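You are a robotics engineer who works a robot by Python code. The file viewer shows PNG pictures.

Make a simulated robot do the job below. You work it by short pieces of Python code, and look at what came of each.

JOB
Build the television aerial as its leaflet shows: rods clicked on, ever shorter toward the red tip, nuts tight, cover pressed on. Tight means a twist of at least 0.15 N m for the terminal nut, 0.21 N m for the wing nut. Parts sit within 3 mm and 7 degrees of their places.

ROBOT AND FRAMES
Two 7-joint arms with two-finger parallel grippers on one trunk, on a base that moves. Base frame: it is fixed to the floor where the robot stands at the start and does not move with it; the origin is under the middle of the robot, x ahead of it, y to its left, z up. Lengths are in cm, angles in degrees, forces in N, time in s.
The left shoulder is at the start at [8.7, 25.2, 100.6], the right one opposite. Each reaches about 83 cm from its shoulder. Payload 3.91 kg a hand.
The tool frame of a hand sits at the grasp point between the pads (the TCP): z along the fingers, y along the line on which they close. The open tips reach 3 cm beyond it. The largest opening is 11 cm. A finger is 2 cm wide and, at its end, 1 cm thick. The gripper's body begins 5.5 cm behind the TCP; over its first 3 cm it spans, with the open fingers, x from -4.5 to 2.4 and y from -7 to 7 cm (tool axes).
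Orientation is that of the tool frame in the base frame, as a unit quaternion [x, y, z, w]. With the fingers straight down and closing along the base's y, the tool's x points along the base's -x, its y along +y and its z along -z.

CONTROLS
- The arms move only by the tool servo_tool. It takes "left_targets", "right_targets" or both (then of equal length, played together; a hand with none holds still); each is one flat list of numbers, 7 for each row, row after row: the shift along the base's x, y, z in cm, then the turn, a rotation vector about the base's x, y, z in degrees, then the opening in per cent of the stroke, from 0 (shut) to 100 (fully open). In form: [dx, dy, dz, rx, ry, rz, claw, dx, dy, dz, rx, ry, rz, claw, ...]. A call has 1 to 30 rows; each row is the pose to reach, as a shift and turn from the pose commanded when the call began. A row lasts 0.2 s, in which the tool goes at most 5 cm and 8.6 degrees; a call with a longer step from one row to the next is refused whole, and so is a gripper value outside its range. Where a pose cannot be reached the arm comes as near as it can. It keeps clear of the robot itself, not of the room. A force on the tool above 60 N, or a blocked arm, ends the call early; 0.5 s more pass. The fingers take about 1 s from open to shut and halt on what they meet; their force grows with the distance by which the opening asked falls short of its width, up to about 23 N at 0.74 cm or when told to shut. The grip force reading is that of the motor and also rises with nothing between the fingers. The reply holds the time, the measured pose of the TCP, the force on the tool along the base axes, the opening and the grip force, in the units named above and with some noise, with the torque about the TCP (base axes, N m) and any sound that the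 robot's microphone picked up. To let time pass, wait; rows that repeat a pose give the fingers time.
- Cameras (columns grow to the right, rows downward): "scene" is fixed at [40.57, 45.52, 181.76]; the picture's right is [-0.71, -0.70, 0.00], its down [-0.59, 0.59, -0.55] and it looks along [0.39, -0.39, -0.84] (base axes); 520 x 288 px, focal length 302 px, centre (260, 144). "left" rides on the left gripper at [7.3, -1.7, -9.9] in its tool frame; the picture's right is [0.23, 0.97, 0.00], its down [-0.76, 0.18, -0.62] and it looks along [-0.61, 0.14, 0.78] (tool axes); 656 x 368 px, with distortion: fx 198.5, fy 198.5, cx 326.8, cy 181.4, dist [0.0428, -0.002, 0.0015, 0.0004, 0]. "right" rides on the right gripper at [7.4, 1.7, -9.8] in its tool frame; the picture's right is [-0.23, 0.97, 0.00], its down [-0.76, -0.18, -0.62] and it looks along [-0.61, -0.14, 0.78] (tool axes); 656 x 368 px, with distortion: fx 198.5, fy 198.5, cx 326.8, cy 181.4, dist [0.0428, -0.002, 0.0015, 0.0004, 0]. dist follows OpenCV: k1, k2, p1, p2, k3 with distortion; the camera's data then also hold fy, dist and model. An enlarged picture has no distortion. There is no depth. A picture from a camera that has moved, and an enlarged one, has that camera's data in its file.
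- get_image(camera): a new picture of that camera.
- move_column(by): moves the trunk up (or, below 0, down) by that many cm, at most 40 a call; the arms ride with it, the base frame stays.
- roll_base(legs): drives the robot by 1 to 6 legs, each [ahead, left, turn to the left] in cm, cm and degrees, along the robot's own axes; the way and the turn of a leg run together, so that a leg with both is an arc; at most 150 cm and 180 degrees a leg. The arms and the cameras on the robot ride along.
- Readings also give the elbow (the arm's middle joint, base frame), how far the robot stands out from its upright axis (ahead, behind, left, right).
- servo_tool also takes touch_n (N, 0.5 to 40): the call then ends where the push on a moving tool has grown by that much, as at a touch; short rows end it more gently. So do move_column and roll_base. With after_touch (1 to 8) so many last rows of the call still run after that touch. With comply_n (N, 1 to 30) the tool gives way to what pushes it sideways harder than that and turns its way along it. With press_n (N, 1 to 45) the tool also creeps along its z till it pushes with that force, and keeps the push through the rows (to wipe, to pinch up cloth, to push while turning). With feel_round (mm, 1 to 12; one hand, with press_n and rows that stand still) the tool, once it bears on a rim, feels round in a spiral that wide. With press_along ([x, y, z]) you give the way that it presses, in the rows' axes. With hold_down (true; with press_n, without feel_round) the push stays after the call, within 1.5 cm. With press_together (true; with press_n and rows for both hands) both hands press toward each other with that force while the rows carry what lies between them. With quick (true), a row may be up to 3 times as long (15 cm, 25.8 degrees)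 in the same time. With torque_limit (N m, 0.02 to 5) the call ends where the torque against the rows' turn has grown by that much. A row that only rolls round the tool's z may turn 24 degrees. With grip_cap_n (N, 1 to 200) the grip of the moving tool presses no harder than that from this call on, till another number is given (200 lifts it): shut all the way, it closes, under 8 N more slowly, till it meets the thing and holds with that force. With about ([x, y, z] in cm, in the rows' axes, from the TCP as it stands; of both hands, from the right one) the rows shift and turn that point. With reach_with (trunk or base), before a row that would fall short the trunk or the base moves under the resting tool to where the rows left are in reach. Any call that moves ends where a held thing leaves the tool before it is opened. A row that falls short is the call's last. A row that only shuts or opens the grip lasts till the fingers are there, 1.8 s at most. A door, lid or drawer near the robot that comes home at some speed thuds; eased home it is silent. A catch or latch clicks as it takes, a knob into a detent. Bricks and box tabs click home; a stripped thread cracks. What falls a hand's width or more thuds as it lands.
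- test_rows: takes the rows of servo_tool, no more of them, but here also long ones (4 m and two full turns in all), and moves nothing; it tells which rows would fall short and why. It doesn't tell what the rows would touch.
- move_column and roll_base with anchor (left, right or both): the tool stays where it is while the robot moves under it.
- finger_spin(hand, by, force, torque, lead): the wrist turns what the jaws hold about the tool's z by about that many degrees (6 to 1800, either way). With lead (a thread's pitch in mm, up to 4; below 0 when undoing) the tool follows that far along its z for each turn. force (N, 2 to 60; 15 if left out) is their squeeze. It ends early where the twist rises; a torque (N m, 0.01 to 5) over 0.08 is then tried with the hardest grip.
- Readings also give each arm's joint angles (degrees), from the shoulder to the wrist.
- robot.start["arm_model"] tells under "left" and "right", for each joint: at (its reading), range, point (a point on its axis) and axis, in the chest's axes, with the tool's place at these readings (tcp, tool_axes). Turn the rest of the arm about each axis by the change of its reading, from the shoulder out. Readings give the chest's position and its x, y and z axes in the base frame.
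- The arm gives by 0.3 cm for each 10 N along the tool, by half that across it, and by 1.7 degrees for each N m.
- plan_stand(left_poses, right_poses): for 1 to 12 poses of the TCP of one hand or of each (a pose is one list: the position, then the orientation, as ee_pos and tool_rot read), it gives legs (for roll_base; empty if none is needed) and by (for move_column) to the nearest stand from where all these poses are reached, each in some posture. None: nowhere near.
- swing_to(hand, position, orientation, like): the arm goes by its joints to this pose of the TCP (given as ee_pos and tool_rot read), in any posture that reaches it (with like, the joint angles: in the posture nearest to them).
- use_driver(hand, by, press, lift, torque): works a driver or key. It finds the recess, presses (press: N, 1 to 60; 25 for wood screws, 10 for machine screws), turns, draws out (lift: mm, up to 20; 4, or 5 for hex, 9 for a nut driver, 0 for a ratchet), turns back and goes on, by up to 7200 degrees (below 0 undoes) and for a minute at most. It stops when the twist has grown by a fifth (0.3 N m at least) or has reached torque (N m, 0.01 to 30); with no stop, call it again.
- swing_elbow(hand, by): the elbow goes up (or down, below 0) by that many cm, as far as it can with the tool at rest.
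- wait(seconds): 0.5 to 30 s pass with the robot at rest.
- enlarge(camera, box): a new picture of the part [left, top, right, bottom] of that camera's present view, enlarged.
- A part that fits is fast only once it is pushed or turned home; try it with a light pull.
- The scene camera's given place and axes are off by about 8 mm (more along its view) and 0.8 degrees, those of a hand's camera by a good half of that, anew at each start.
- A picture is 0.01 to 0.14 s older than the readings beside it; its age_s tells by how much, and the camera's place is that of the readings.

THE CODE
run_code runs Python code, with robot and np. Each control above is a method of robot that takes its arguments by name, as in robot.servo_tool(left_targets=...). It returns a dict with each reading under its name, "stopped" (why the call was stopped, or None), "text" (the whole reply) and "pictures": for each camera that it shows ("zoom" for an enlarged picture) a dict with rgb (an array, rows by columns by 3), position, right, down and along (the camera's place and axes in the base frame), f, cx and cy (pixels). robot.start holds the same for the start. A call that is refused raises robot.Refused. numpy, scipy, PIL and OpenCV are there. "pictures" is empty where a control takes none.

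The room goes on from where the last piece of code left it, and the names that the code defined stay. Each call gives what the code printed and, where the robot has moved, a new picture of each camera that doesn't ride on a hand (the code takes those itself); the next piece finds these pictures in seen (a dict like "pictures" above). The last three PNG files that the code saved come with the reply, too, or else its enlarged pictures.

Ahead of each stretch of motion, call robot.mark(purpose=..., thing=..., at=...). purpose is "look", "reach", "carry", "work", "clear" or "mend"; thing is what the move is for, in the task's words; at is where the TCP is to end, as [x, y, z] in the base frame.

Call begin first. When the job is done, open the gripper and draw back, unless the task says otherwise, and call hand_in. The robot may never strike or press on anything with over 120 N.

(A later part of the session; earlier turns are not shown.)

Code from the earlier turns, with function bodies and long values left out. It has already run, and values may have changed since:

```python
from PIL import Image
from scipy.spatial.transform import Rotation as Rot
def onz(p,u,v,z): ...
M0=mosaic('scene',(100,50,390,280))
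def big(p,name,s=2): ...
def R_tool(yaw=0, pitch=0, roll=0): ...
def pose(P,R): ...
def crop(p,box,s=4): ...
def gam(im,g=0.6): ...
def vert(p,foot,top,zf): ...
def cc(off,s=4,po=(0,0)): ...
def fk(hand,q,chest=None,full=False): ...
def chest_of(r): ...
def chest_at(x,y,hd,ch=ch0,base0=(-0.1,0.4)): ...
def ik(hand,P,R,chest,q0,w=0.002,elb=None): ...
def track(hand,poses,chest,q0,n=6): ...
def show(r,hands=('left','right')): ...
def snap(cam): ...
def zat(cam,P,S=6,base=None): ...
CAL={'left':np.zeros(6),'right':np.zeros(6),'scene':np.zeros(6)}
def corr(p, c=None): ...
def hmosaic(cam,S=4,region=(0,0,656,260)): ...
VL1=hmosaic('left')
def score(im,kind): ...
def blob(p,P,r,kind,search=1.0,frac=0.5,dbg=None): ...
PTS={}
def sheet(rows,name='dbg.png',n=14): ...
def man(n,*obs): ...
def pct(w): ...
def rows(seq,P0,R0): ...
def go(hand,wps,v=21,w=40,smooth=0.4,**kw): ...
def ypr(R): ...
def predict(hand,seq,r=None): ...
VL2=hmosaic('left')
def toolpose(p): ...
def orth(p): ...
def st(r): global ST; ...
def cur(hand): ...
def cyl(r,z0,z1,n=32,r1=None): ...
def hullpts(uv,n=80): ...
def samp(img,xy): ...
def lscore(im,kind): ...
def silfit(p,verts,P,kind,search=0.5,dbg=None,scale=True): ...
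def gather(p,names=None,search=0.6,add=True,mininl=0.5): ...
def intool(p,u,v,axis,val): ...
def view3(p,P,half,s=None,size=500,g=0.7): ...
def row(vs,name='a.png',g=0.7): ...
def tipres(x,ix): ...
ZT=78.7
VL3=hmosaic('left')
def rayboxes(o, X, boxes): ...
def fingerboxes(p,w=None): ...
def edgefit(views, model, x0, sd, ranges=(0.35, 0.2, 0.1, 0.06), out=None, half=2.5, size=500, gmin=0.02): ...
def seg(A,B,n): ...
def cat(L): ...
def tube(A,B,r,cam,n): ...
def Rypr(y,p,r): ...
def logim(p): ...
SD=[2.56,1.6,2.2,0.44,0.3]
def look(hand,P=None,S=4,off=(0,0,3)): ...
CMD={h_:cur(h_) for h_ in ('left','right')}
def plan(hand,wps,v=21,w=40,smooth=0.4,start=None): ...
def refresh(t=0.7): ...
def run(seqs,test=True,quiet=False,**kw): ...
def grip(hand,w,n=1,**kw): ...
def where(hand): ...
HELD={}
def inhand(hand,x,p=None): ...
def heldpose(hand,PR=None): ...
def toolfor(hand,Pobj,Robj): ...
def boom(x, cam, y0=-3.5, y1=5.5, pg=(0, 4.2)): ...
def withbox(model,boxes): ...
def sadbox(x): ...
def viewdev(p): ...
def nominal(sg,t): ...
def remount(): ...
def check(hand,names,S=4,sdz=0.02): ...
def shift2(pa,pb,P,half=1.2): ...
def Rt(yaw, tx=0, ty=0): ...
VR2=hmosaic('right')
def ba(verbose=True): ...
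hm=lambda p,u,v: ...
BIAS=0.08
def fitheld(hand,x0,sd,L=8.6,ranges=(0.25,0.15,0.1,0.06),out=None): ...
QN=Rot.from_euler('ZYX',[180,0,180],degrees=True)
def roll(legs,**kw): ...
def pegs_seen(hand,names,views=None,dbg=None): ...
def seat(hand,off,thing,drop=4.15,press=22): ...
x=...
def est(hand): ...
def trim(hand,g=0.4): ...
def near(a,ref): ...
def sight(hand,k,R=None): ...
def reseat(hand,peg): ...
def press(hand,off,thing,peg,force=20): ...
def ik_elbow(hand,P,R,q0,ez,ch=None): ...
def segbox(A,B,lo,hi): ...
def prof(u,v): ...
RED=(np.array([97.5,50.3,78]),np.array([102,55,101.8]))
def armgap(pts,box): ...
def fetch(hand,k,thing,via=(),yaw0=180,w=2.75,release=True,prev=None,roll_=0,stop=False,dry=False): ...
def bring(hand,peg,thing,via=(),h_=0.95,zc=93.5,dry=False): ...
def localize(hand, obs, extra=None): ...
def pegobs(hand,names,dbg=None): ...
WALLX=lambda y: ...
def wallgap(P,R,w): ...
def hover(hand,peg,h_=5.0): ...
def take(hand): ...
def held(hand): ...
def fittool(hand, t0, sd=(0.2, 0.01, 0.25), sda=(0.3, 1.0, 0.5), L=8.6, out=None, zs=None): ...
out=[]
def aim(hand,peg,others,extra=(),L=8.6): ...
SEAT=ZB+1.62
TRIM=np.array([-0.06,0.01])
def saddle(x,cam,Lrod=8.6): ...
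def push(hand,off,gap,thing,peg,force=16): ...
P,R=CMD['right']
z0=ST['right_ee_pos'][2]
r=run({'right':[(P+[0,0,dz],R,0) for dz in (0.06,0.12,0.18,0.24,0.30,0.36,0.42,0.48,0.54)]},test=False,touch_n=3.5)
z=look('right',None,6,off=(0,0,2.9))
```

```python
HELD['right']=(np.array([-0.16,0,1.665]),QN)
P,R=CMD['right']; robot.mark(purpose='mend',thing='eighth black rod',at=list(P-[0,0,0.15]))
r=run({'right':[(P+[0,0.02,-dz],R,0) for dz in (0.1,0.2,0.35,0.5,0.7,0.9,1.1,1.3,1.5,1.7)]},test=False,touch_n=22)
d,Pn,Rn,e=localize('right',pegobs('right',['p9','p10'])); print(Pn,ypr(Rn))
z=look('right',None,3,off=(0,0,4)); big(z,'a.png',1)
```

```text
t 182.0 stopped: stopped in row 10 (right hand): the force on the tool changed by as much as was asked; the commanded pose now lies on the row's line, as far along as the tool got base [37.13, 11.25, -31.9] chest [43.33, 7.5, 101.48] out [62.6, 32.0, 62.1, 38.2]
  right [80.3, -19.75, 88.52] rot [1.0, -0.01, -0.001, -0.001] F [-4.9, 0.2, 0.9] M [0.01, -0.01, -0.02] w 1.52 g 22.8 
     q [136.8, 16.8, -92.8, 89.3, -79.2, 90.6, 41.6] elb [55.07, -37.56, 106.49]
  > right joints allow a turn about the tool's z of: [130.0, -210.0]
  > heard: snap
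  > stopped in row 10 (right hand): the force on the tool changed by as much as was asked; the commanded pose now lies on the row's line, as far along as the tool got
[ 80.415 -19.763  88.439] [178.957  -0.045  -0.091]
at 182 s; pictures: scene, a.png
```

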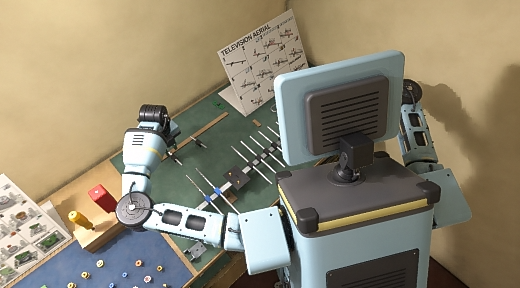

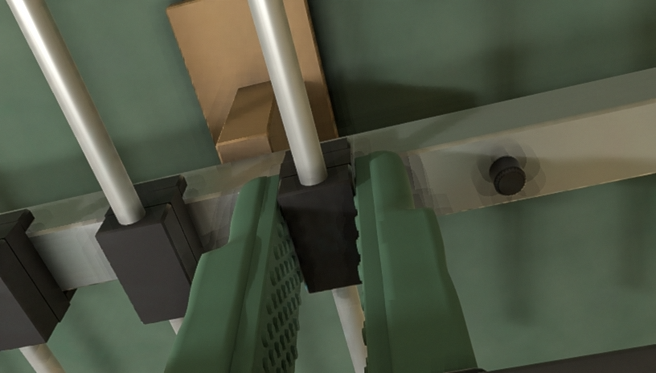

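```python
CMD['right']=(Pn,est('right')[1])
P,R=CMD['right']; robot.mark(purpose='clear',thing='eighth black rod',at=[62,-39,99]); grip('right',2.75,quiet=True)
r=go('right',[(P+[0,0,4.5],None,None,14),((76,-27,97),R_tool(-160),None),((62,-39,99),R_tool(-115),5.0)])
trim('left',0.4)
X,yaw=sight('left','D')
robot.mark(purpose='reach',thing='ninth black rod',at=[*X[:2],82.55])
r=go('left',[((*X[:2],84.5),R_tool(yaw),None,10),((*X[:2],82.55),None,None,6)],quiet=True); print(r['left_ft_force'])
z=take('left')
bring('left','p9','ninth black rod',via=[((103,17,93),None,None)])
off,gap=aim('left','p9',['p10'])
```

```text
t 185.9 stopped: None base [37.13, 11.25, -31.9] chest [43.38, 7.43, 101.26] out [59.2, 32.0, 62.1, 58.3]
  right [62.01, -38.99, 98.86] rot [0.844, 0.537, 0.001, -0.001] F [0.7, -0.3, -0.2] M [0.04, 0.03, 0.02] w 4.92 g 0.1 
     q [146.3, 56.6, -84.8, 107.0, -71.8, 107.6, -42.8] elb [34.05, -47.33, 107.75]
  > right joints allow a turn about the tool's z of: [220.0, -130.0]
D fit [ 107.241   25.741   80.9   -178.744] known [ 107.191   25.765   80.9   -178.734] -> aim [107.161  25.759  80.929] -178.7
[-0.2, -0.6, 0.1]
width 1.54 F [-0.6, 0.4, -0.3]
held [ 0.087 -0.011  1.589] roll in hand [ 0.037 -0.206 -0.135]
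elbow [83.13, 6.73, 106.3] F [0.6, 0.5, -0.1] w 1.54 est-cmd [-0.043  0.006 -0.078]
in hand [ 0.105  0.01   1.821  0.161  0.139 -0.049] was [0.167 0.    1.589]
held [0.025 0.    1.821] pegs 1 res 0.003 true-cmd [ 0.014  0.014 -0.076] offset [ 0.04  -0.025] gap 0.64 yaw 178.65
at 193 s; pictures: scene, s.png, t.png, a.png
```

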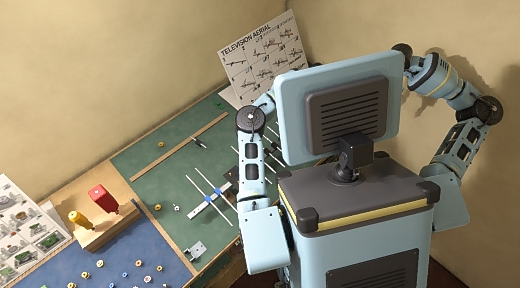

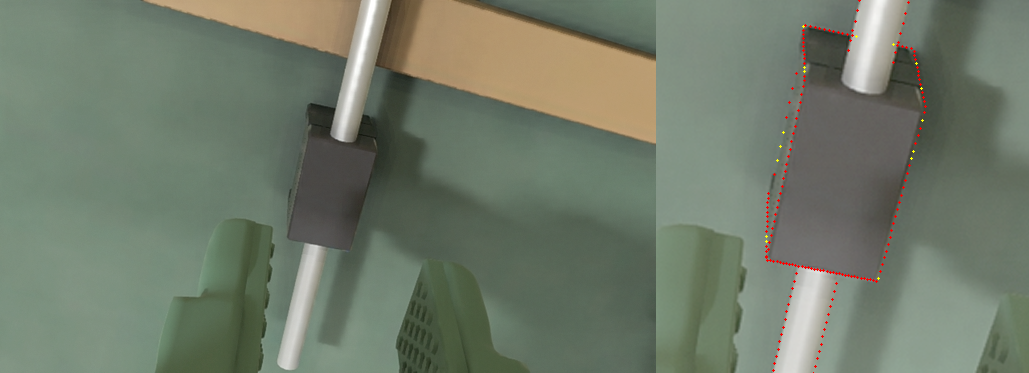

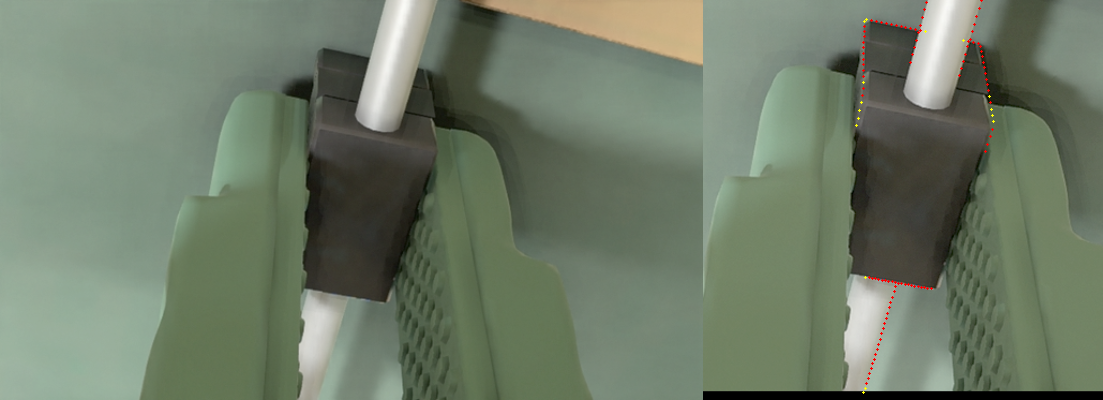

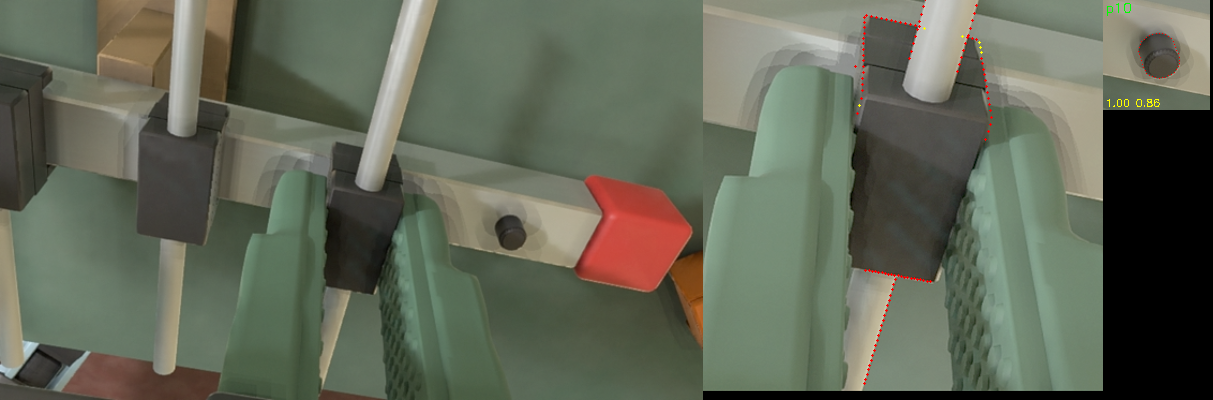

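```python
def seated(hand,n,d=None,out=None):
    z=look(hand,PTS[n]+[0,0,1],6); keep=CAL[hand].copy()
    if d is not None: CAL[hand]=keep+d
    try: x,e=edgefit([z],lambda x,c:saddle(x,c,8),[*PTS[n][:2]+[0.08,0],SEAT+0.05,178.8,0,0,*SD],[.3,.3,0,2,0,0,0,0,0,0,0],ranges=(0.3,0.2,0.1,0.06),out=out,size=400)
    finally: CAL[hand]=keep
    return x[:2]-PTS[n][:2]
d,Pn,Rn,e=localize('left',pegobs('left',['p10']))
REFN=[seated('left',n,d) for n in ('p8','p7')]; print(REFN)
HELD['left']=(np.array([0.087,0,1.71]),QN)
r=push('left',np.array([-0.02,-0.025])+TRIM,0.75,'ninth black rod','p9',force=18)
```

```text
[array([ 0.097, -0.004]), array([ 0.088, -0.042])]
t 194.9 stopped: stopped in row 9 (left hand): the force on the tool changed by as much as was asked; the commanded pose now lies on the row's line, as far along as the tool got base [37.13, 11.24, -31.9] chest [43.33, 7.53, 101.37] out [62.7, 32.0, 31.0, 58.3]
  left [80.0, -23.81, 88.67] rot [1.0, -0.013, 0.002, 0.001] F [0.3, -0.2, -1.0] M [0.02, 0.02, -0.02] w 1.54 g 22.8 
     q [135.7, -2.9, -91.3, 66.6, -80.3, 92.3, 100.0] elb [83.34, 6.79, 105.94]
  > left joints allow a turn about the tool's z of: [270.0, -70.0]
  > heard: snap
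  > stopped in row 9 (left hand): the force on the tool changed by as much as was asked; the commanded pose now lies on the row's line, as far along as the tool got
saddle top 87.02 seat 86.97
est-seated [-0.066 -0.021  0.048]
at 195 s; pictures: scene, 758_zoom.png, 759_zoom.png, 760_zoom.png
```

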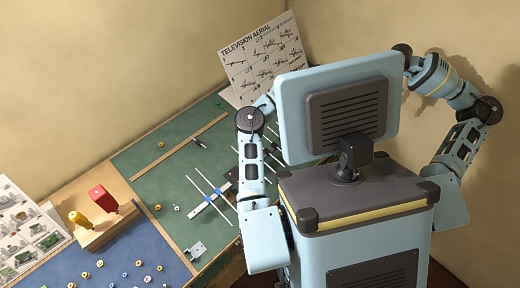

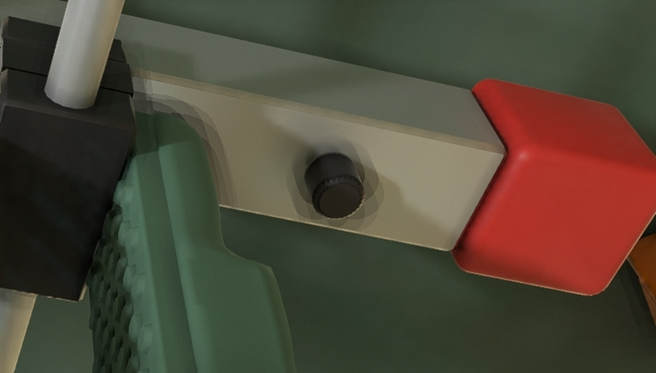

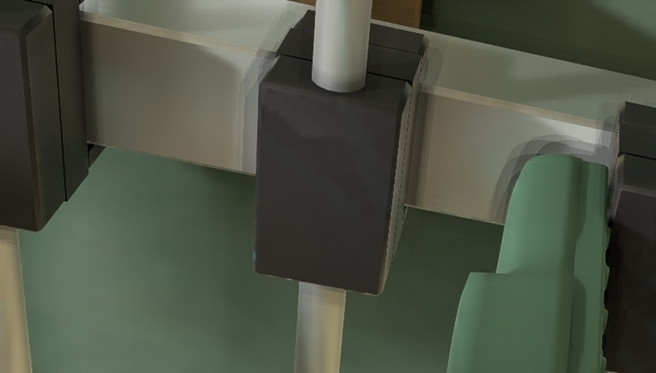

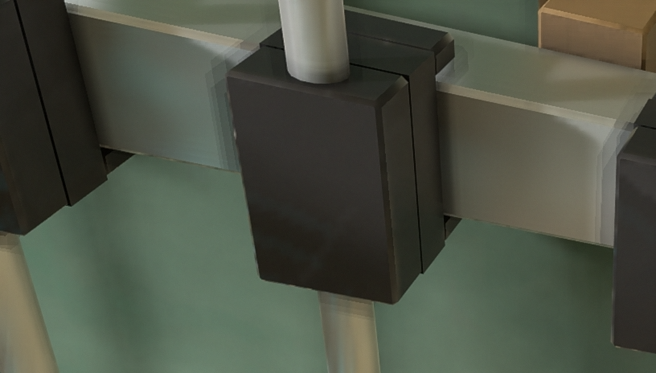

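```python
z=fetch('left','E','shortest black rod',via=[((100,9,93.5),None,None)],prev='ninth black rod')
bring('left','p10','shortest black rod',via=[((101,8,93),None,None)],zc=92.5,h_=1.05)
out=[]; x,e=fittool('left',HELD['left'][0]+[BIAS,0,0],sd=(0.2,0.015,0),sda=(0.3,0.3,0.4),out=out,zs=[look('left',None,5,off=(0,0,2.3))]); print(x,HELD['left'][0]+[BIAS,0,0])
d,Pn,Rn,e=localize('left',[]); S9=[seated('left',n,d,out) for n in ('p9','p8')]; print(S9,REFN,Pn-CMD['left'][0])
Image.fromarray(np.hstack(out)).save('a.png')
```

```text
elbow [88.86, 40.2, 101.63] F [-0.3, 1.1, 0.1] est-cmd [ 0.178  0.022 -0.049]
width 1.54 F [-0.4, 1.2, 0.2]
held [-0.047 -0.004  1.641] roll in hand [ 0.271 -0.147 -0.494]
Traceback (most recent call last):
  File "code93", line 3, in <module>
    bring('left','p10','shortest black rod',via=[((101,8,93),None,None)],zc=92.5,h_=1.05)
    ~~~~~^^^^^^^^^^^^^^^^^^^^^^^^^^^^^^^^^^^^^^^^^^^^^^^^^^^^^^^^^^^^^^^^^^^^^^^^^^^^^^^^
  File "code65", line 8, in bring
    r=go(hand,wps,quiet=True)
  File "code20", line 40, in go
    def go(hand,wps,v=21,w=40,smooth=0.4,**kw): return run({hand:plan(hand,wps,v,w,smooth)},**kw)
                                                       ~~~^^^^^^^^^^^^^^^^^^^^^^^^^^^^^^^^^^^^^^^
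  File "code30", line 27, in run
    if 'every row is in reach' not in t: raise RuntimeError(t)
                                         ^^^^^^^^^^^^^^^^^^^^^
RuntimeError: left hand would fall short: row 16, 17, 18, 19 (row 16: the arm would meet the robot's body; short by 0.6 cm and 0.0 degrees; the last pose is in reach with the trunk moved by 5.0 cm; with reach_with the robot looks for a place from which the rows are in reach)
at 201 s; pictures: scene, t.png
```

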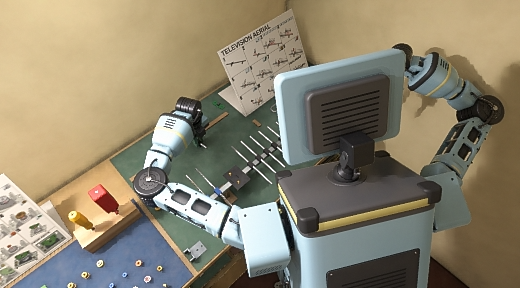

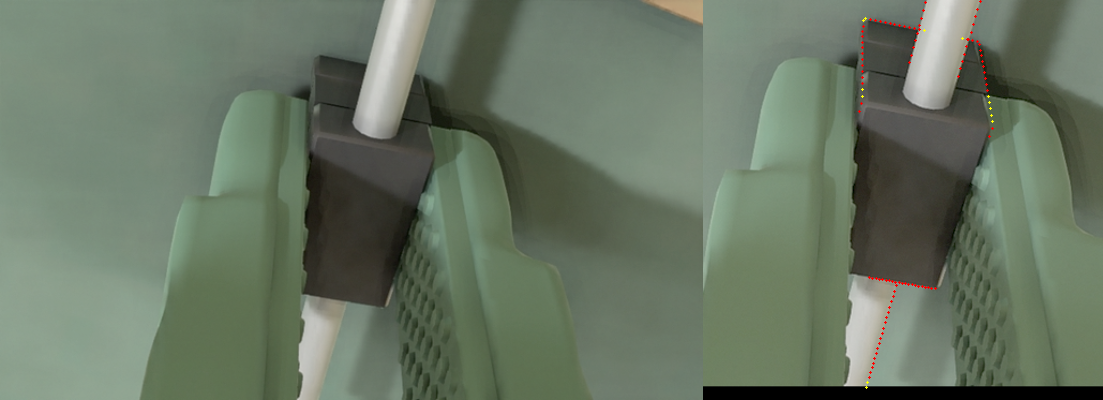

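```python
P,R=CMD['left']; robot.mark(purpose='carry',thing='shortest black rod',at=[80.15,-27.9,88.6])
r=go('left',[(P+[0,0,4.5],None,None,14),((98,6,93),R_tool(184),None)],quiet=True)
r=roll([[0,0,-5]])
for h_ in CMD: trim(h_,1.0)
Ph,Rh=hover('left','p10',1.05)
r=go('left',[(np.r_[Ph[:2],92.8],Rh,None),(Ph+[0,0,1.5],None,None,10),(Ph,None,None,5)]); where('left')
out=[]; x,e=fittool('left',HELD['left'][0]+[BIAS,0,0],sd=(0.2,0.015,0),sda=(0.3,0.3,0.4),out=out,zs=[look('left',None,5,off=(0,0,2.3))]); print(x,HELD['left'][0]+[BIAS,0,0])
d,Pn,Rn,e=localize('left',[]); S9=[seated('left',n,d,out) for n in ('p9','p8')]; print(S9,REFN,Pn-CMD['left'][0])
Image.fromarray(np.hstack(out)).save('a.png')
```

```text
t 203.5 stopped: None base [37.26, 10.92, -36.7] chest [42.84, 7.02, 101.96] out [61.6, 32.0, 55.3, 58.3]
  left [97.44, 0.83, 92.86] rot [1.0, -0.007, 0.0, 0.0] F [-0.7, -0.3, -0.2] M [-0.02, -0.01, 0.07] w 1.54 g 23.2 
     q [136.6, 48.9, -86.6, 96.5, -81.1, 100.8, 84.6] elb [92.08, 30.62, 105.83]
  right [57.62, -40.89, 98.96] rot [0.867, 0.498, 0.0, 0.0] F [0.3, -0.7, 0.4] M [-0.03, 0.04, -0.04] w 4.92 g 0.0 
     q [145.4, 56.8, -85.2, 107.5, -72.4, 106.9, -42.8] elb [28.85, -46.99, 107.94]
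heading -36.763325487407876
t 206.4 stopped: None base [37.25, 10.92, -36.7] chest [42.83, 7.03, 102.15] out [65.0, 31.9, 31.0, 58.4]
  left [80.02, -27.96, 89.6] rot [1.0, -0.011, 0.001, 0.001] F [-0.1, 0.6, -0.5] M [0.0, 0.01, -0.02] w 1.54 g 23.0 
     q [133.4, -3.3, -88.5, 59.8, -83.6, 94.9, 98.9] elb [82.6, 2.89, 105.94]
  > left joints allow a turn about the tool's z of: [270.0, -70.0]
  true [ 80.063 -28.041  89.712] [178.604  -0.193   0.225] | true-cmd [-0.127 -0.118  0.052] [-0.229 -0.187 -0.158]
[ 0.037  0.002  1.641  0.202 -0.324 -0.727] [0.033 0.    1.641]
[array([ 0.068, -0.119]), array([ 0.077, -0.173])] [array([ 0.097, -0.004]), array([ 0.088, -0.042])] [-0.148 -0.078 -0.003]
at 206 s; pictures: scene, a.png
```

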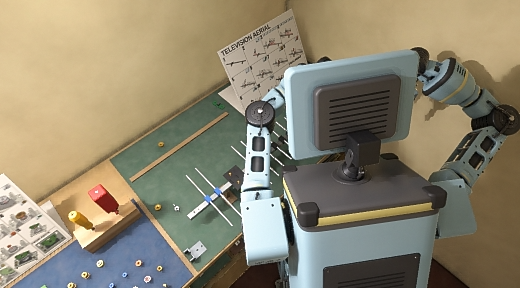

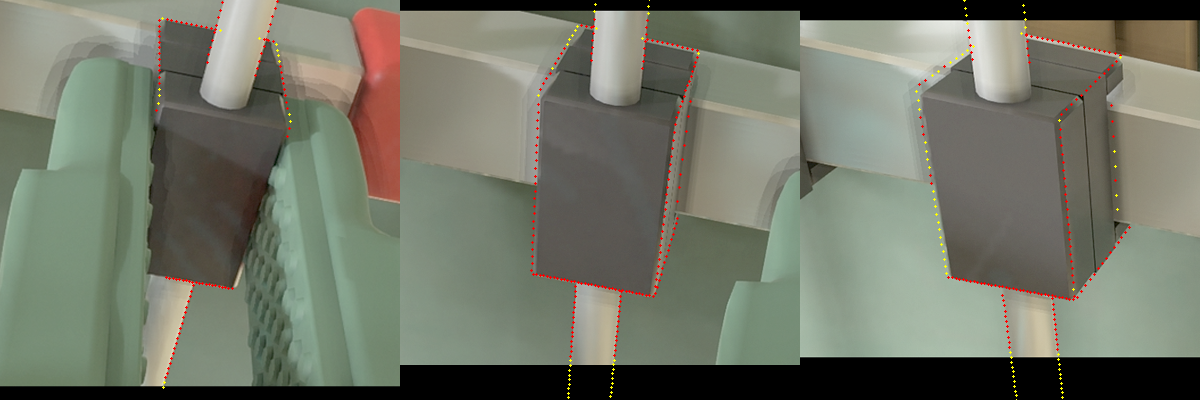

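```python
r=push('left',np.array([0.06,-0.02]),1.05,'shortest black rod','p10',force=18)
```

```text
t 208.8 stopped: stopped in row 9 (left hand): the force on the tool changed by as much as was asked; the commanded pose now lies on the row's line, as far along as the tool got base [37.25, 10.92, -36.7] chest [42.79, 7.04, 102.15] out [65.1, 32.0, 30.9, 58.4]
  left [80.16, -27.94, 88.69] rot [1.0, -0.012, 0.0, 0.004] F [-3.3, 0.8, 0.3] M [0.07, 0.04, 0.05] w 1.54 g 22.9 
     q [132.4, -2.8, -88.9, 60.6, -84.2, 93.7, 99.1] elb [82.74, 2.82, 104.92]
  > left joints allow a turn about the tool's z of: [270.0, -70.0]
  > heard: snap
  > stopped in row 9 (left hand): the force on the tool changed by as much as was asked; the commanded pose now lies on the row's line, as far along as the tool got
saddle top 87.04 seat 86.97
est-seated [ 0.007 -0.024  0.071]
at 209 s; pictures: scene
```

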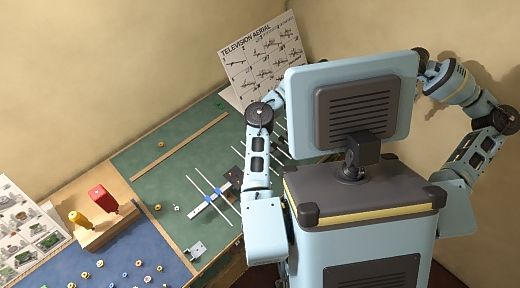

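```python
P,R=CMD['left']; robot.mark(purpose='clear',thing='shortest black rod',at=list(P+[0,0,4.5])); grip('left',2.75,quiet=True)
N=PTS['nut1']; robot.mark(purpose='reach',thing='terminal nut',at=[N[0],N[1],82.1])
seq=plan('left',[(P+[0,0,4.5],None,None,14),((104,12,93.5),R_tool(250),None),((N[0],N[1],89),R_tool(265),3.6),((N[0],N[1],85.2),None,None,8)])
print([armgap(p,RED) for q,e,p in predict('left',seq)][::2],min(wallgap(P_,R_,3.6)[0] for P_,R_,o in seq))
r=run({'left':seq})
z=look('left',N,6); Image.fromarray(gam(z['rgb'],0.8)).resize((1312,746),Image.LANCZOS).save('a.png')
got,d=gather(z,['nut1'],0.5,add=False); print(got[0][2:],onz(corr(z),*got[0][2:],N[2]),N); where('left')
```

```text
[47.9, 46.5, 39.5, 32.1, 24.6, 16.8, 9.9, 4.8, 3.2, 3.3, 3.1] 3.75
t 214.4 stopped: None base [37.25, 10.92, -36.7] chest [42.83, 7.03, 102.13] out [60.8, 32.0, 66.7, 58.4]
  left [116.33, 25.52, 85.12] rot [0.738, 0.675, 0.0, -0.002] F [-0.2, 0.1, -1.0] M [0.01, -0.04, 0.01] w 3.54 g 0.1 
     q [130.0, 67.0, -91.1, 64.6, -89.8, 94.0, 119.4] elb [89.62, 40.3, 101.97]
  > left joints allow a turn about the tool's z of: [290.0, -50.0]
(np.float64(328.64377236525013), np.float64(193.25794933811923)) [116.454  25.572  79.296] [116.427  25.691  79.296]
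  true [116.503  25.549  85.14 ] [-95.11   -0.113  -0.179] | true-cmd [ 0.076 -0.142 -0.06 ] [ 0.128  0.169 -0.109]
at 214 s; pictures: scene, a.png
```

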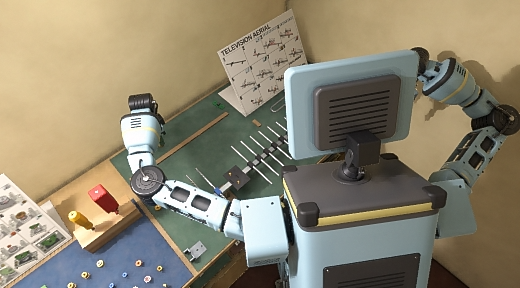

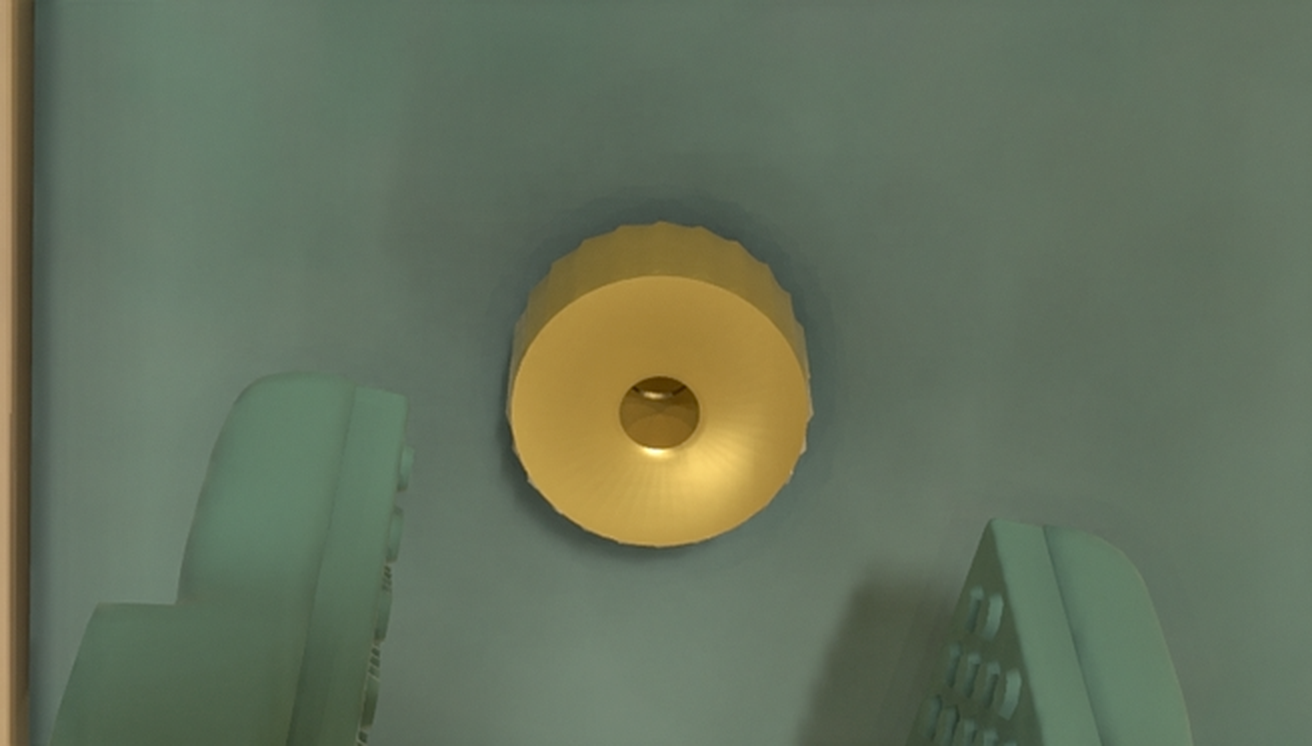

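```python
def circ(c,r,n=48,R=None,a0=0,a1=2*np.pi):
    a=a0+(np.arange(n)+.5)/n*(a1-a0); X=np.c_[r*np.cos(a),r*np.sin(a),np.zeros(n)]; T=np.c_[-np.sin(a),np.cos(a),np.zeros(n)]
    if R is not None: X=R.apply(X);T=R.apply(T)
    return X+np.array(c,float),T
def nutm(x,cam):
    # x: bottom centre, R, H, hole r, tilt x,y
    R=Rot.from_rotvec(np.radians([x[6],x[7],0])); top=x[:3]+R.apply([0,0,x[4]]); a=np.arctan2(*(cam-x[:3])[1::-1])
    X,T=cat([circ(top,x[3],72,R),circ(top,x[5],36,R),circ(x[:3],x[3]+0.02,30,R,a-1.3,a+1.3)]); return X,T,[]
out=[]; xn,e=edgefit([z],nutm,[116.45,25.6,ZT,1.05,1.14,0.28,0,0],[.3,.3,0,.1,.2,.05,0,0],out=out,half=1.6,ranges=(0.2,0.15,0.1,0.05)); print(xn,e)
Image.fromarray(out[0]).save('a.png')
Pp,Rp=toolpose(z); Pc,Rc=CMD['left']; X=Pc+Rc.apply(Rp.inv().apply(xn[:3]-Pp)); print(X)
```

```text
[116.475  25.459  78.7     1.098   0.797   0.292   0.      0.   ] [0.002 0.004 0.    0.002 0.01  0.002 0.    0.   ]
[116.418  25.586  78.76 ]
at 214 s; pictures: a.png
```

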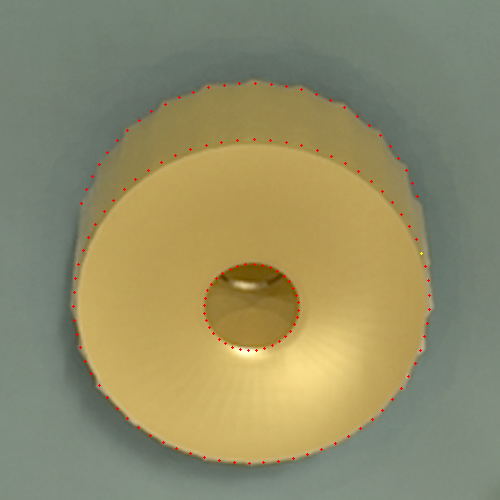

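```python
out=[]
for V in (VL3,VL2,M0,VL1):
    x_,e=edgefit([V],nutm,[116.43,25.65,78.8,1.08,1.0,0.28,0,0],[.3,.3,0,.1,.3,.05,0,0],out=out,half=1.8,size=400,ranges=(0.2,0.15,0.1,0.05)); print(x_)
x_,e=edgefit([z,VL3,M0],nutm,[116.43,25.6,78.8,1.08,0.9,0.28,0,0],[.3,.3,.3,.1,.3,.05,0,0],half=1.8,ranges=(0.3,0.2,0.15)); print(x_,e)
Image.fromarray(np.hstack(out)).save('a.png')
```

```text
[116.482  25.757  78.8     1.07    0.893   0.289   0.      0.   ]
[116.58   25.629  78.8     1.16    0.774   0.28    0.      0.   ]
[116.499  25.676  78.8     1.063   0.824   0.253   0.      0.   ]
[116.393  25.691  78.8     1.065   0.835   0.222   0.      0.   ]
[116.383  25.684  78.938   1.064   0.862   0.273   0.      0.   ] [0.005 0.003 0.01  0.003 0.011 0.005 0.    0.   ]
at 214 s; pictures: a.png
```

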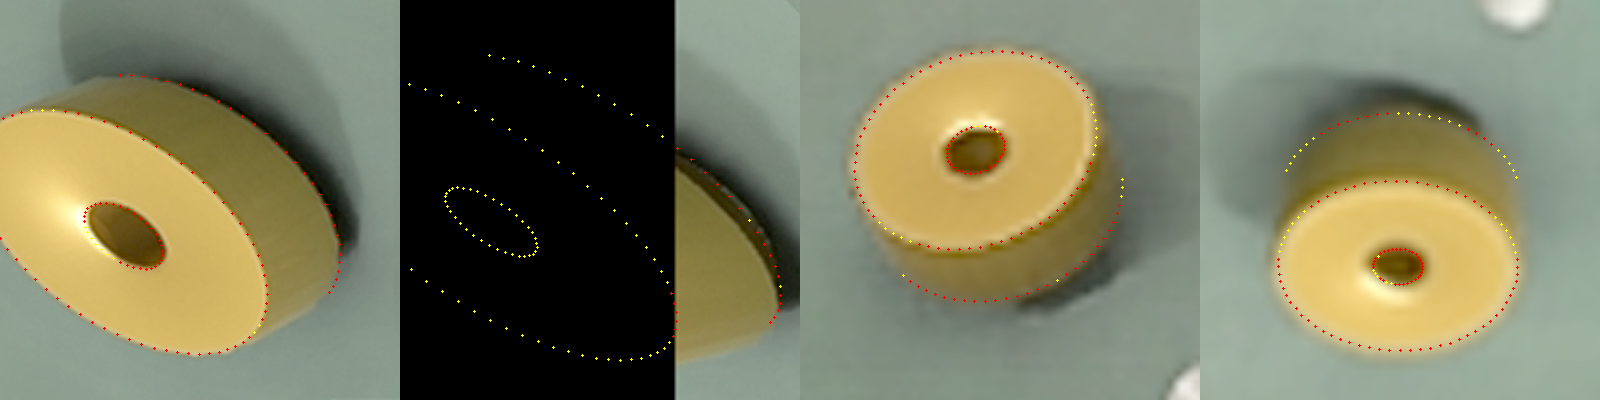

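```python
xn,e=edgefit([z],nutm,[116.45,25.6,78.92,1.08,0.86,0.28,0,0],[.3,.3,0,.05,0,.02,0,0],half=1.6,ranges=(0.2,0.15,0.1,0.05)); X=Pc+Rc.apply(Rp.inv().apply(xn[:3]-Pp)); print(xn,X)
r=go('left',[((X[0],X[1],82.08),None,3.3,6)],quiet=True); print(r['left_ft_force'])
r=grip('left',0); where('left')
def nutheld(hand,t0,out=None,sdz=0.0,z=None):
    z=z or look(hand,None,6,off=(0,0,2.4)); P,R=toolpose(z)
    def m(x,c):
        Rw=R*Rot.from_rotvec(np.radians([x[6],x[7],0])); top=P+R.apply(x[3:6]); a=np.arctan2(*Rw.inv().apply(c-top)[1::-1])
        X,T=cat([circ(top,x[8],72,Rw),circ(top,0.285,48,Rw),circ(top+Rw.apply([0,0,0.86]),x[8]+0.02,30,Rw,a-1.1,a+1.1)]); return X,T,[]
    x,e=edgefit([z],m,np.r_[P+R.apply(t0),t0,0,0,1.075],[0,0,0,.3,.05,sdz,1,1,0.01],out=out,half=1.8,ranges=(0.3,0.2,0.1,0.05)); return x[3:]
out=[]; zt=est('left')[0][2]-79.78; NH=nutheld('left',[0,0,zt],out); print(NH); print(nutheld('left',[0,0,zt],out,0.2))
Image.fromarray(np.hstack(out)).save('a.png')
```

```text
[116.452  25.585  78.92    1.069   0.86    0.287   0.      0.   ] [116.394  25.713  78.979]
[0.2, 0.6, 0.0]
t 216.3 stopped: None base [37.25, 10.92, -36.7] chest [42.83, 7.03, 102.13] out [60.6, 32.0, 66.8, 58.4]
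  left [116.32, 25.75, 81.94] rot [0.737, 0.676, 0.0, 0.001] F [-0.1, 0.2, 0.1] M [0.01, 0.0, -0.06] w 1.97 g 23.2 
     q [126.2, 67.7, -91.3, 65.6, -89.4, 89.6, 119.6] elb [89.21, 40.67, 100.88]
  > left joints allow a turn about the tool's z of: [290.0, -50.0]
  true [116.31   25.615  81.957] [-95.092   0.123   0.041] | true-cmd [-0.084 -0.097 -0.123] [-0.126 -0.03  -0.092]
[-0.004  0.004  2.168 -0.255 -1.385  1.06 ]
[-0.06   0.02   2.26  -0.212 -1.355  1.069]
at 216 s; pictures: scene, a.png
```

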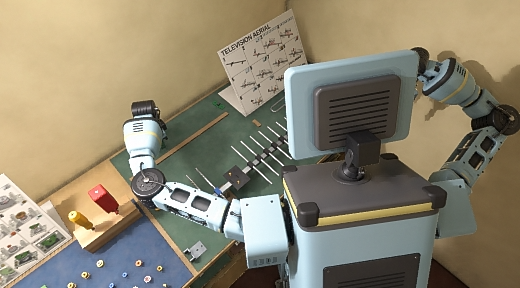

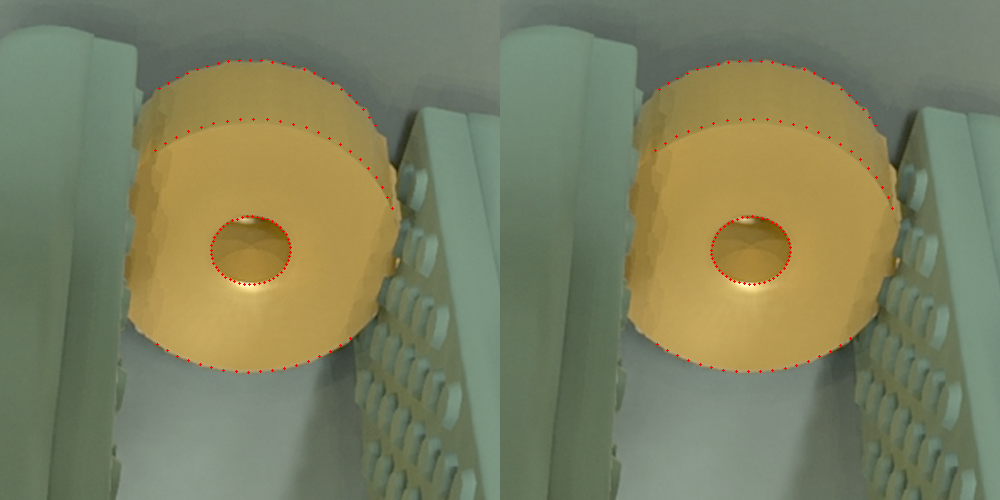

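```python
P,R=CMD['left']; robot.mark(purpose='carry',thing='terminal nut',at=[60,57,100])
r=go('left',[(P+[0,0,5],None,None,14),((104,21,96),R_tool(215),None),((89,16.5,100),R_tool(150),None)])
robot.mark(purpose='reach',thing='loop',at=[97.4,-28,90])
r=roll([[0,0,58.7]])
for h_ in CMD: trim(h_,1.0)
out=[]; print(nutheld('left',NH[:3],out)); Image.fromarray(np.hstack(out)).save('a.png')
VR3=hmosaic('right',4); VR3['w']=ST['right_width']; Image.fromarray(VR3['rgb']).resize((1640,650),Image.LANCZOS).save('b.png')
```

```text
t 220.5 stopped: None base [37.25, 10.92, -36.7] chest [42.83, 7.03, 102.16] out [53.4, 31.9, 63.3, 58.4]
  left [89.03, 16.49, 99.93] rot [0.966, -0.259, 0.0, -0.003] F [-0.4, 0.3, -0.3] M [0.01, 0.02, 0.0] w 1.96 g 23.1 
     q [146.9, 73.4, -79.2, 122.3, -66.5, 112.9, 61.0] elb [86.66, 44.37, 105.79]
  > left joints allow a turn about the tool's z of: [230.0, -110.0]
t 223.4 stopped: None base [37.36, 11.27, 22.3] chest [43.7, 13.86, 102.07] out [53.4, 32.0, 63.3, 58.3]
  left [59.14, 58.51, 99.86] rot [0.968, 0.252, -0.002, -0.002] F [-0.4, -0.1, -1.2] M [0.0, 0.01, 0.0] w 1.96 g 23.1 
     q [146.9, 73.5, -79.2, 122.3, -66.5, 112.9, 61.0] elb [34.11, 70.51, 105.86]
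  right [92.44, 1.91, 99.0] rot [0.508, 0.861, -0.002, 0.0] F [-0.3, -0.5, -0.1] M [-0.01, 0.02, -0.02] w 4.92 g 0.1 
     q [145.3, 56.8, -85.4, 107.5, -72.5, 106.8, -42.8] elb [82.43, -25.5, 108.3]
heading 22.364241286463518
[-0.004  0.006  2.168 -0.435 -1.517  1.072]
at 223 s; pictures: scene, a.png, b.png
```

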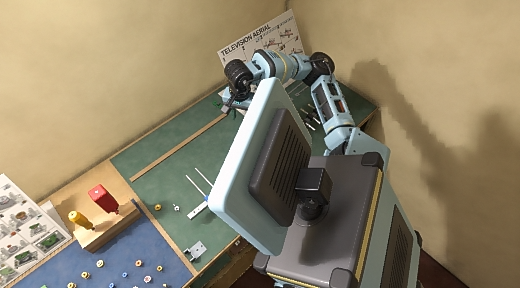

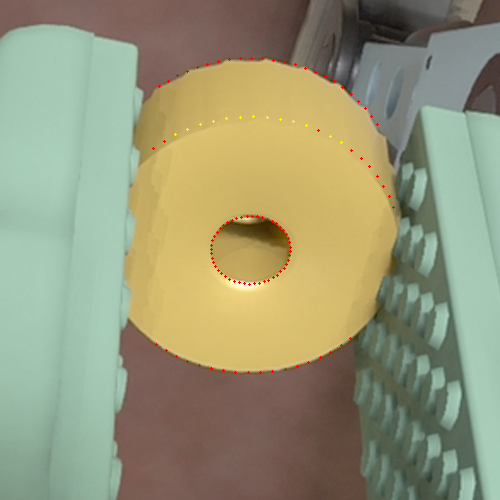

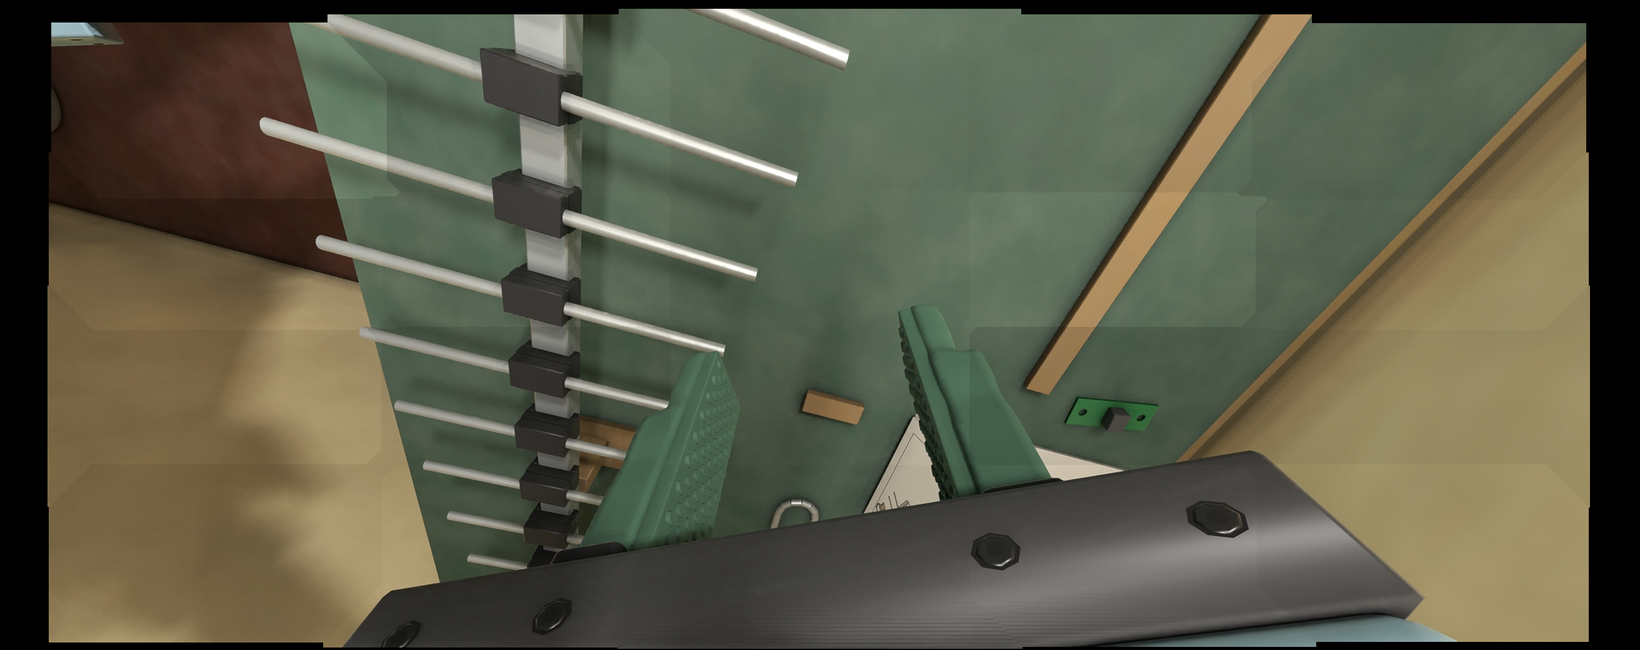

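```python
print(PTS['h1'],PTS['h2'])
robot.mark(purpose='reach',thing='loop',at=[97.35,-38.1,81.8])
seq=plan('right',[((96,-30,94),R_tool(-84),5.0),((97.35,-38.1,88),R_tool(-89.5),None,16),((97.35,-38.1,85),None,None,8)])
pr=predict('right',seq); print(np.round(pr[-1][0]),pr[-1][2][3])
r=run({'right':seq}); where('right')
VR4=hmosaic('right',5,(60,0,600,260)); VR4['w']=ST['right_width']; Image.fromarray(VR4['rgb']).resize((1620,780),Image.LANCZOS).save('a.png')
```

```text
[ 95.741 -30.564  78.755] [ 95.779 -34.97   78.805]
[138.  97. -96.  84. -92.  97. -81.] [ 66.744 -40.032 100.436]
t 227.4 stopped: None base [37.36, 11.27, 22.2] chest [43.69, 13.89, 101.83] out [48.2, 32.0, 63.2, 73.2]
  right [97.37, -38.14, 84.83] rot [0.705, 0.709, 0.001, 0.0] F [0.0, -0.2, 0.4] M [0.01, -0.01, -0.01] w 4.92 g 0.0 
     q [128.2, 96.8, -86.8, 83.9, -90.9, 95.7, -80.9] elb [66.4, -39.99, 101.12]
  > right joints allow a turn about the tool's z of: [250.0, -90.0]
  true [ 97.249 -38.044  84.996] [-89.749  -0.076   0.157] | true-cmd [-0.101  0.056 -0.004] [ 0.077 -0.156 -0.249]
at 227 s; pictures: scene, a.png
```

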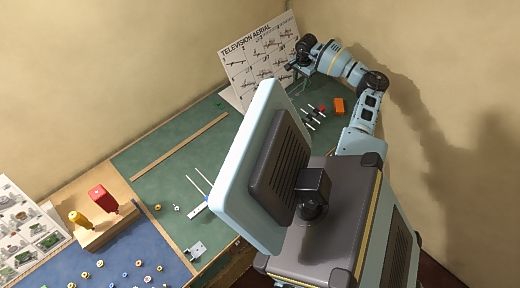

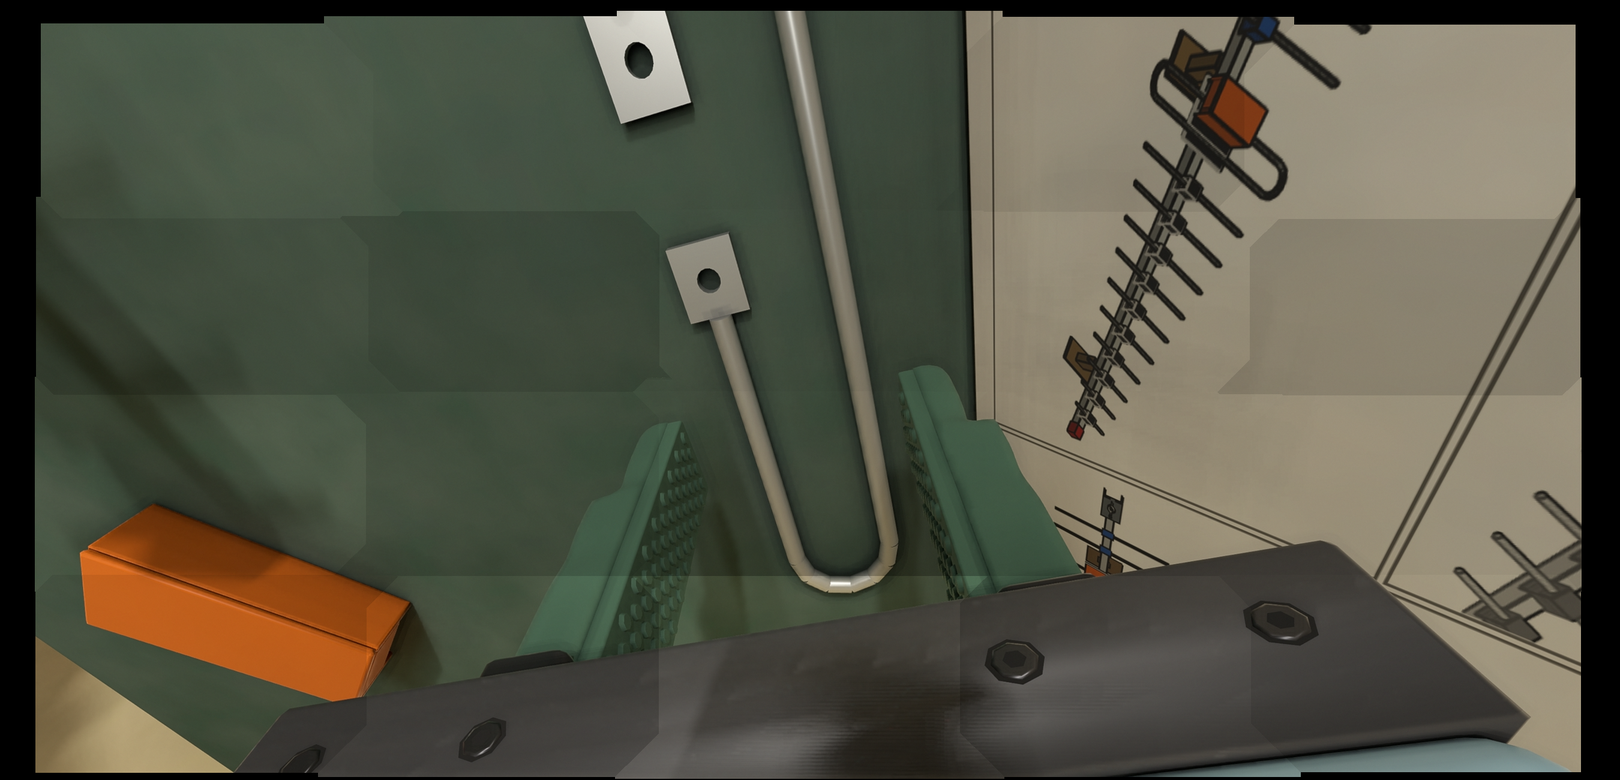

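```python
def loopm(x,cam):
    # origin midway between the holes on the lugs' top; local x along the holes, local y toward the closed side
    R=Rypr(*x[3:6]); hs,hr,tl,tw,sep,tz,tr=x[6:13]; c=R.inv().apply(cam-x[:3]); S_=[]
    for s in (-1,1):
        S_+=[circ((s*hs,0,0),hr,36),seg((s*hs-tl,tw,0),(s*hs+tl,tw,0),14),seg((s*hs-tl,-tw,0),(s*hs+tl,-tw,0),14),seg((s*(hs-tl),-tw,0),(s*(hs-tl),tw,0),14)]
        S_+=tube((s*(hs+1.3),0,tz),(s*10.5,0,tz),tr,c,24)
    S_+=tube((-10.5,sep,tz),(10.5,sep,tz),tr,c,60)
    X,T=cat(S_); return x[:3]+R.apply(X),R.apply(T),[]
out=[]; LD=[2.2,0.33,0.9,0.8,3.2,0.1,0.3]
for Vs in ([VR4],[VR2],[VR4,VR2,M0]):
    xl,e=edgefit(Vs,loopm,[95.7,-32.75,78.9,-89.5,0,0,*LD],[.3,.3,0 if len(Vs)==1 else .2,1,0,0,.03,.05,.1,.1,.2,0 if len(Vs)==1 else .2,.05],out=out,half=5,size=600,ranges=(0.3,0.2,0.1,0.06)); print(xl)
Image.fromarray(np.hstack(out[:2])).save('a.png')
v=[view3(VR2,(95.75,-30.6,78.9),1.6),view3(VR4,(95.75,-35,78.9),1.6),view3(VL1,(95.75,-30.6,78.9),1.6)]; row(v,'b.png',0.6)
```

```text
[ 95.692 -32.759  78.9   -89.335   0.      0.      2.194   0.288   0.909   0.803   3.184   0.1     0.295]
[ 95.679 -32.758  78.9   -89.363   0.      0.      2.191   0.282   0.909   0.805   3.2     0.1     0.295]
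[ 95.684 -32.752  78.886 -89.366   0.      0.      2.193   0.284   0.912   0.805   3.196   0.095   0.296]
at 227 s; pictures: a.png, b.png
```

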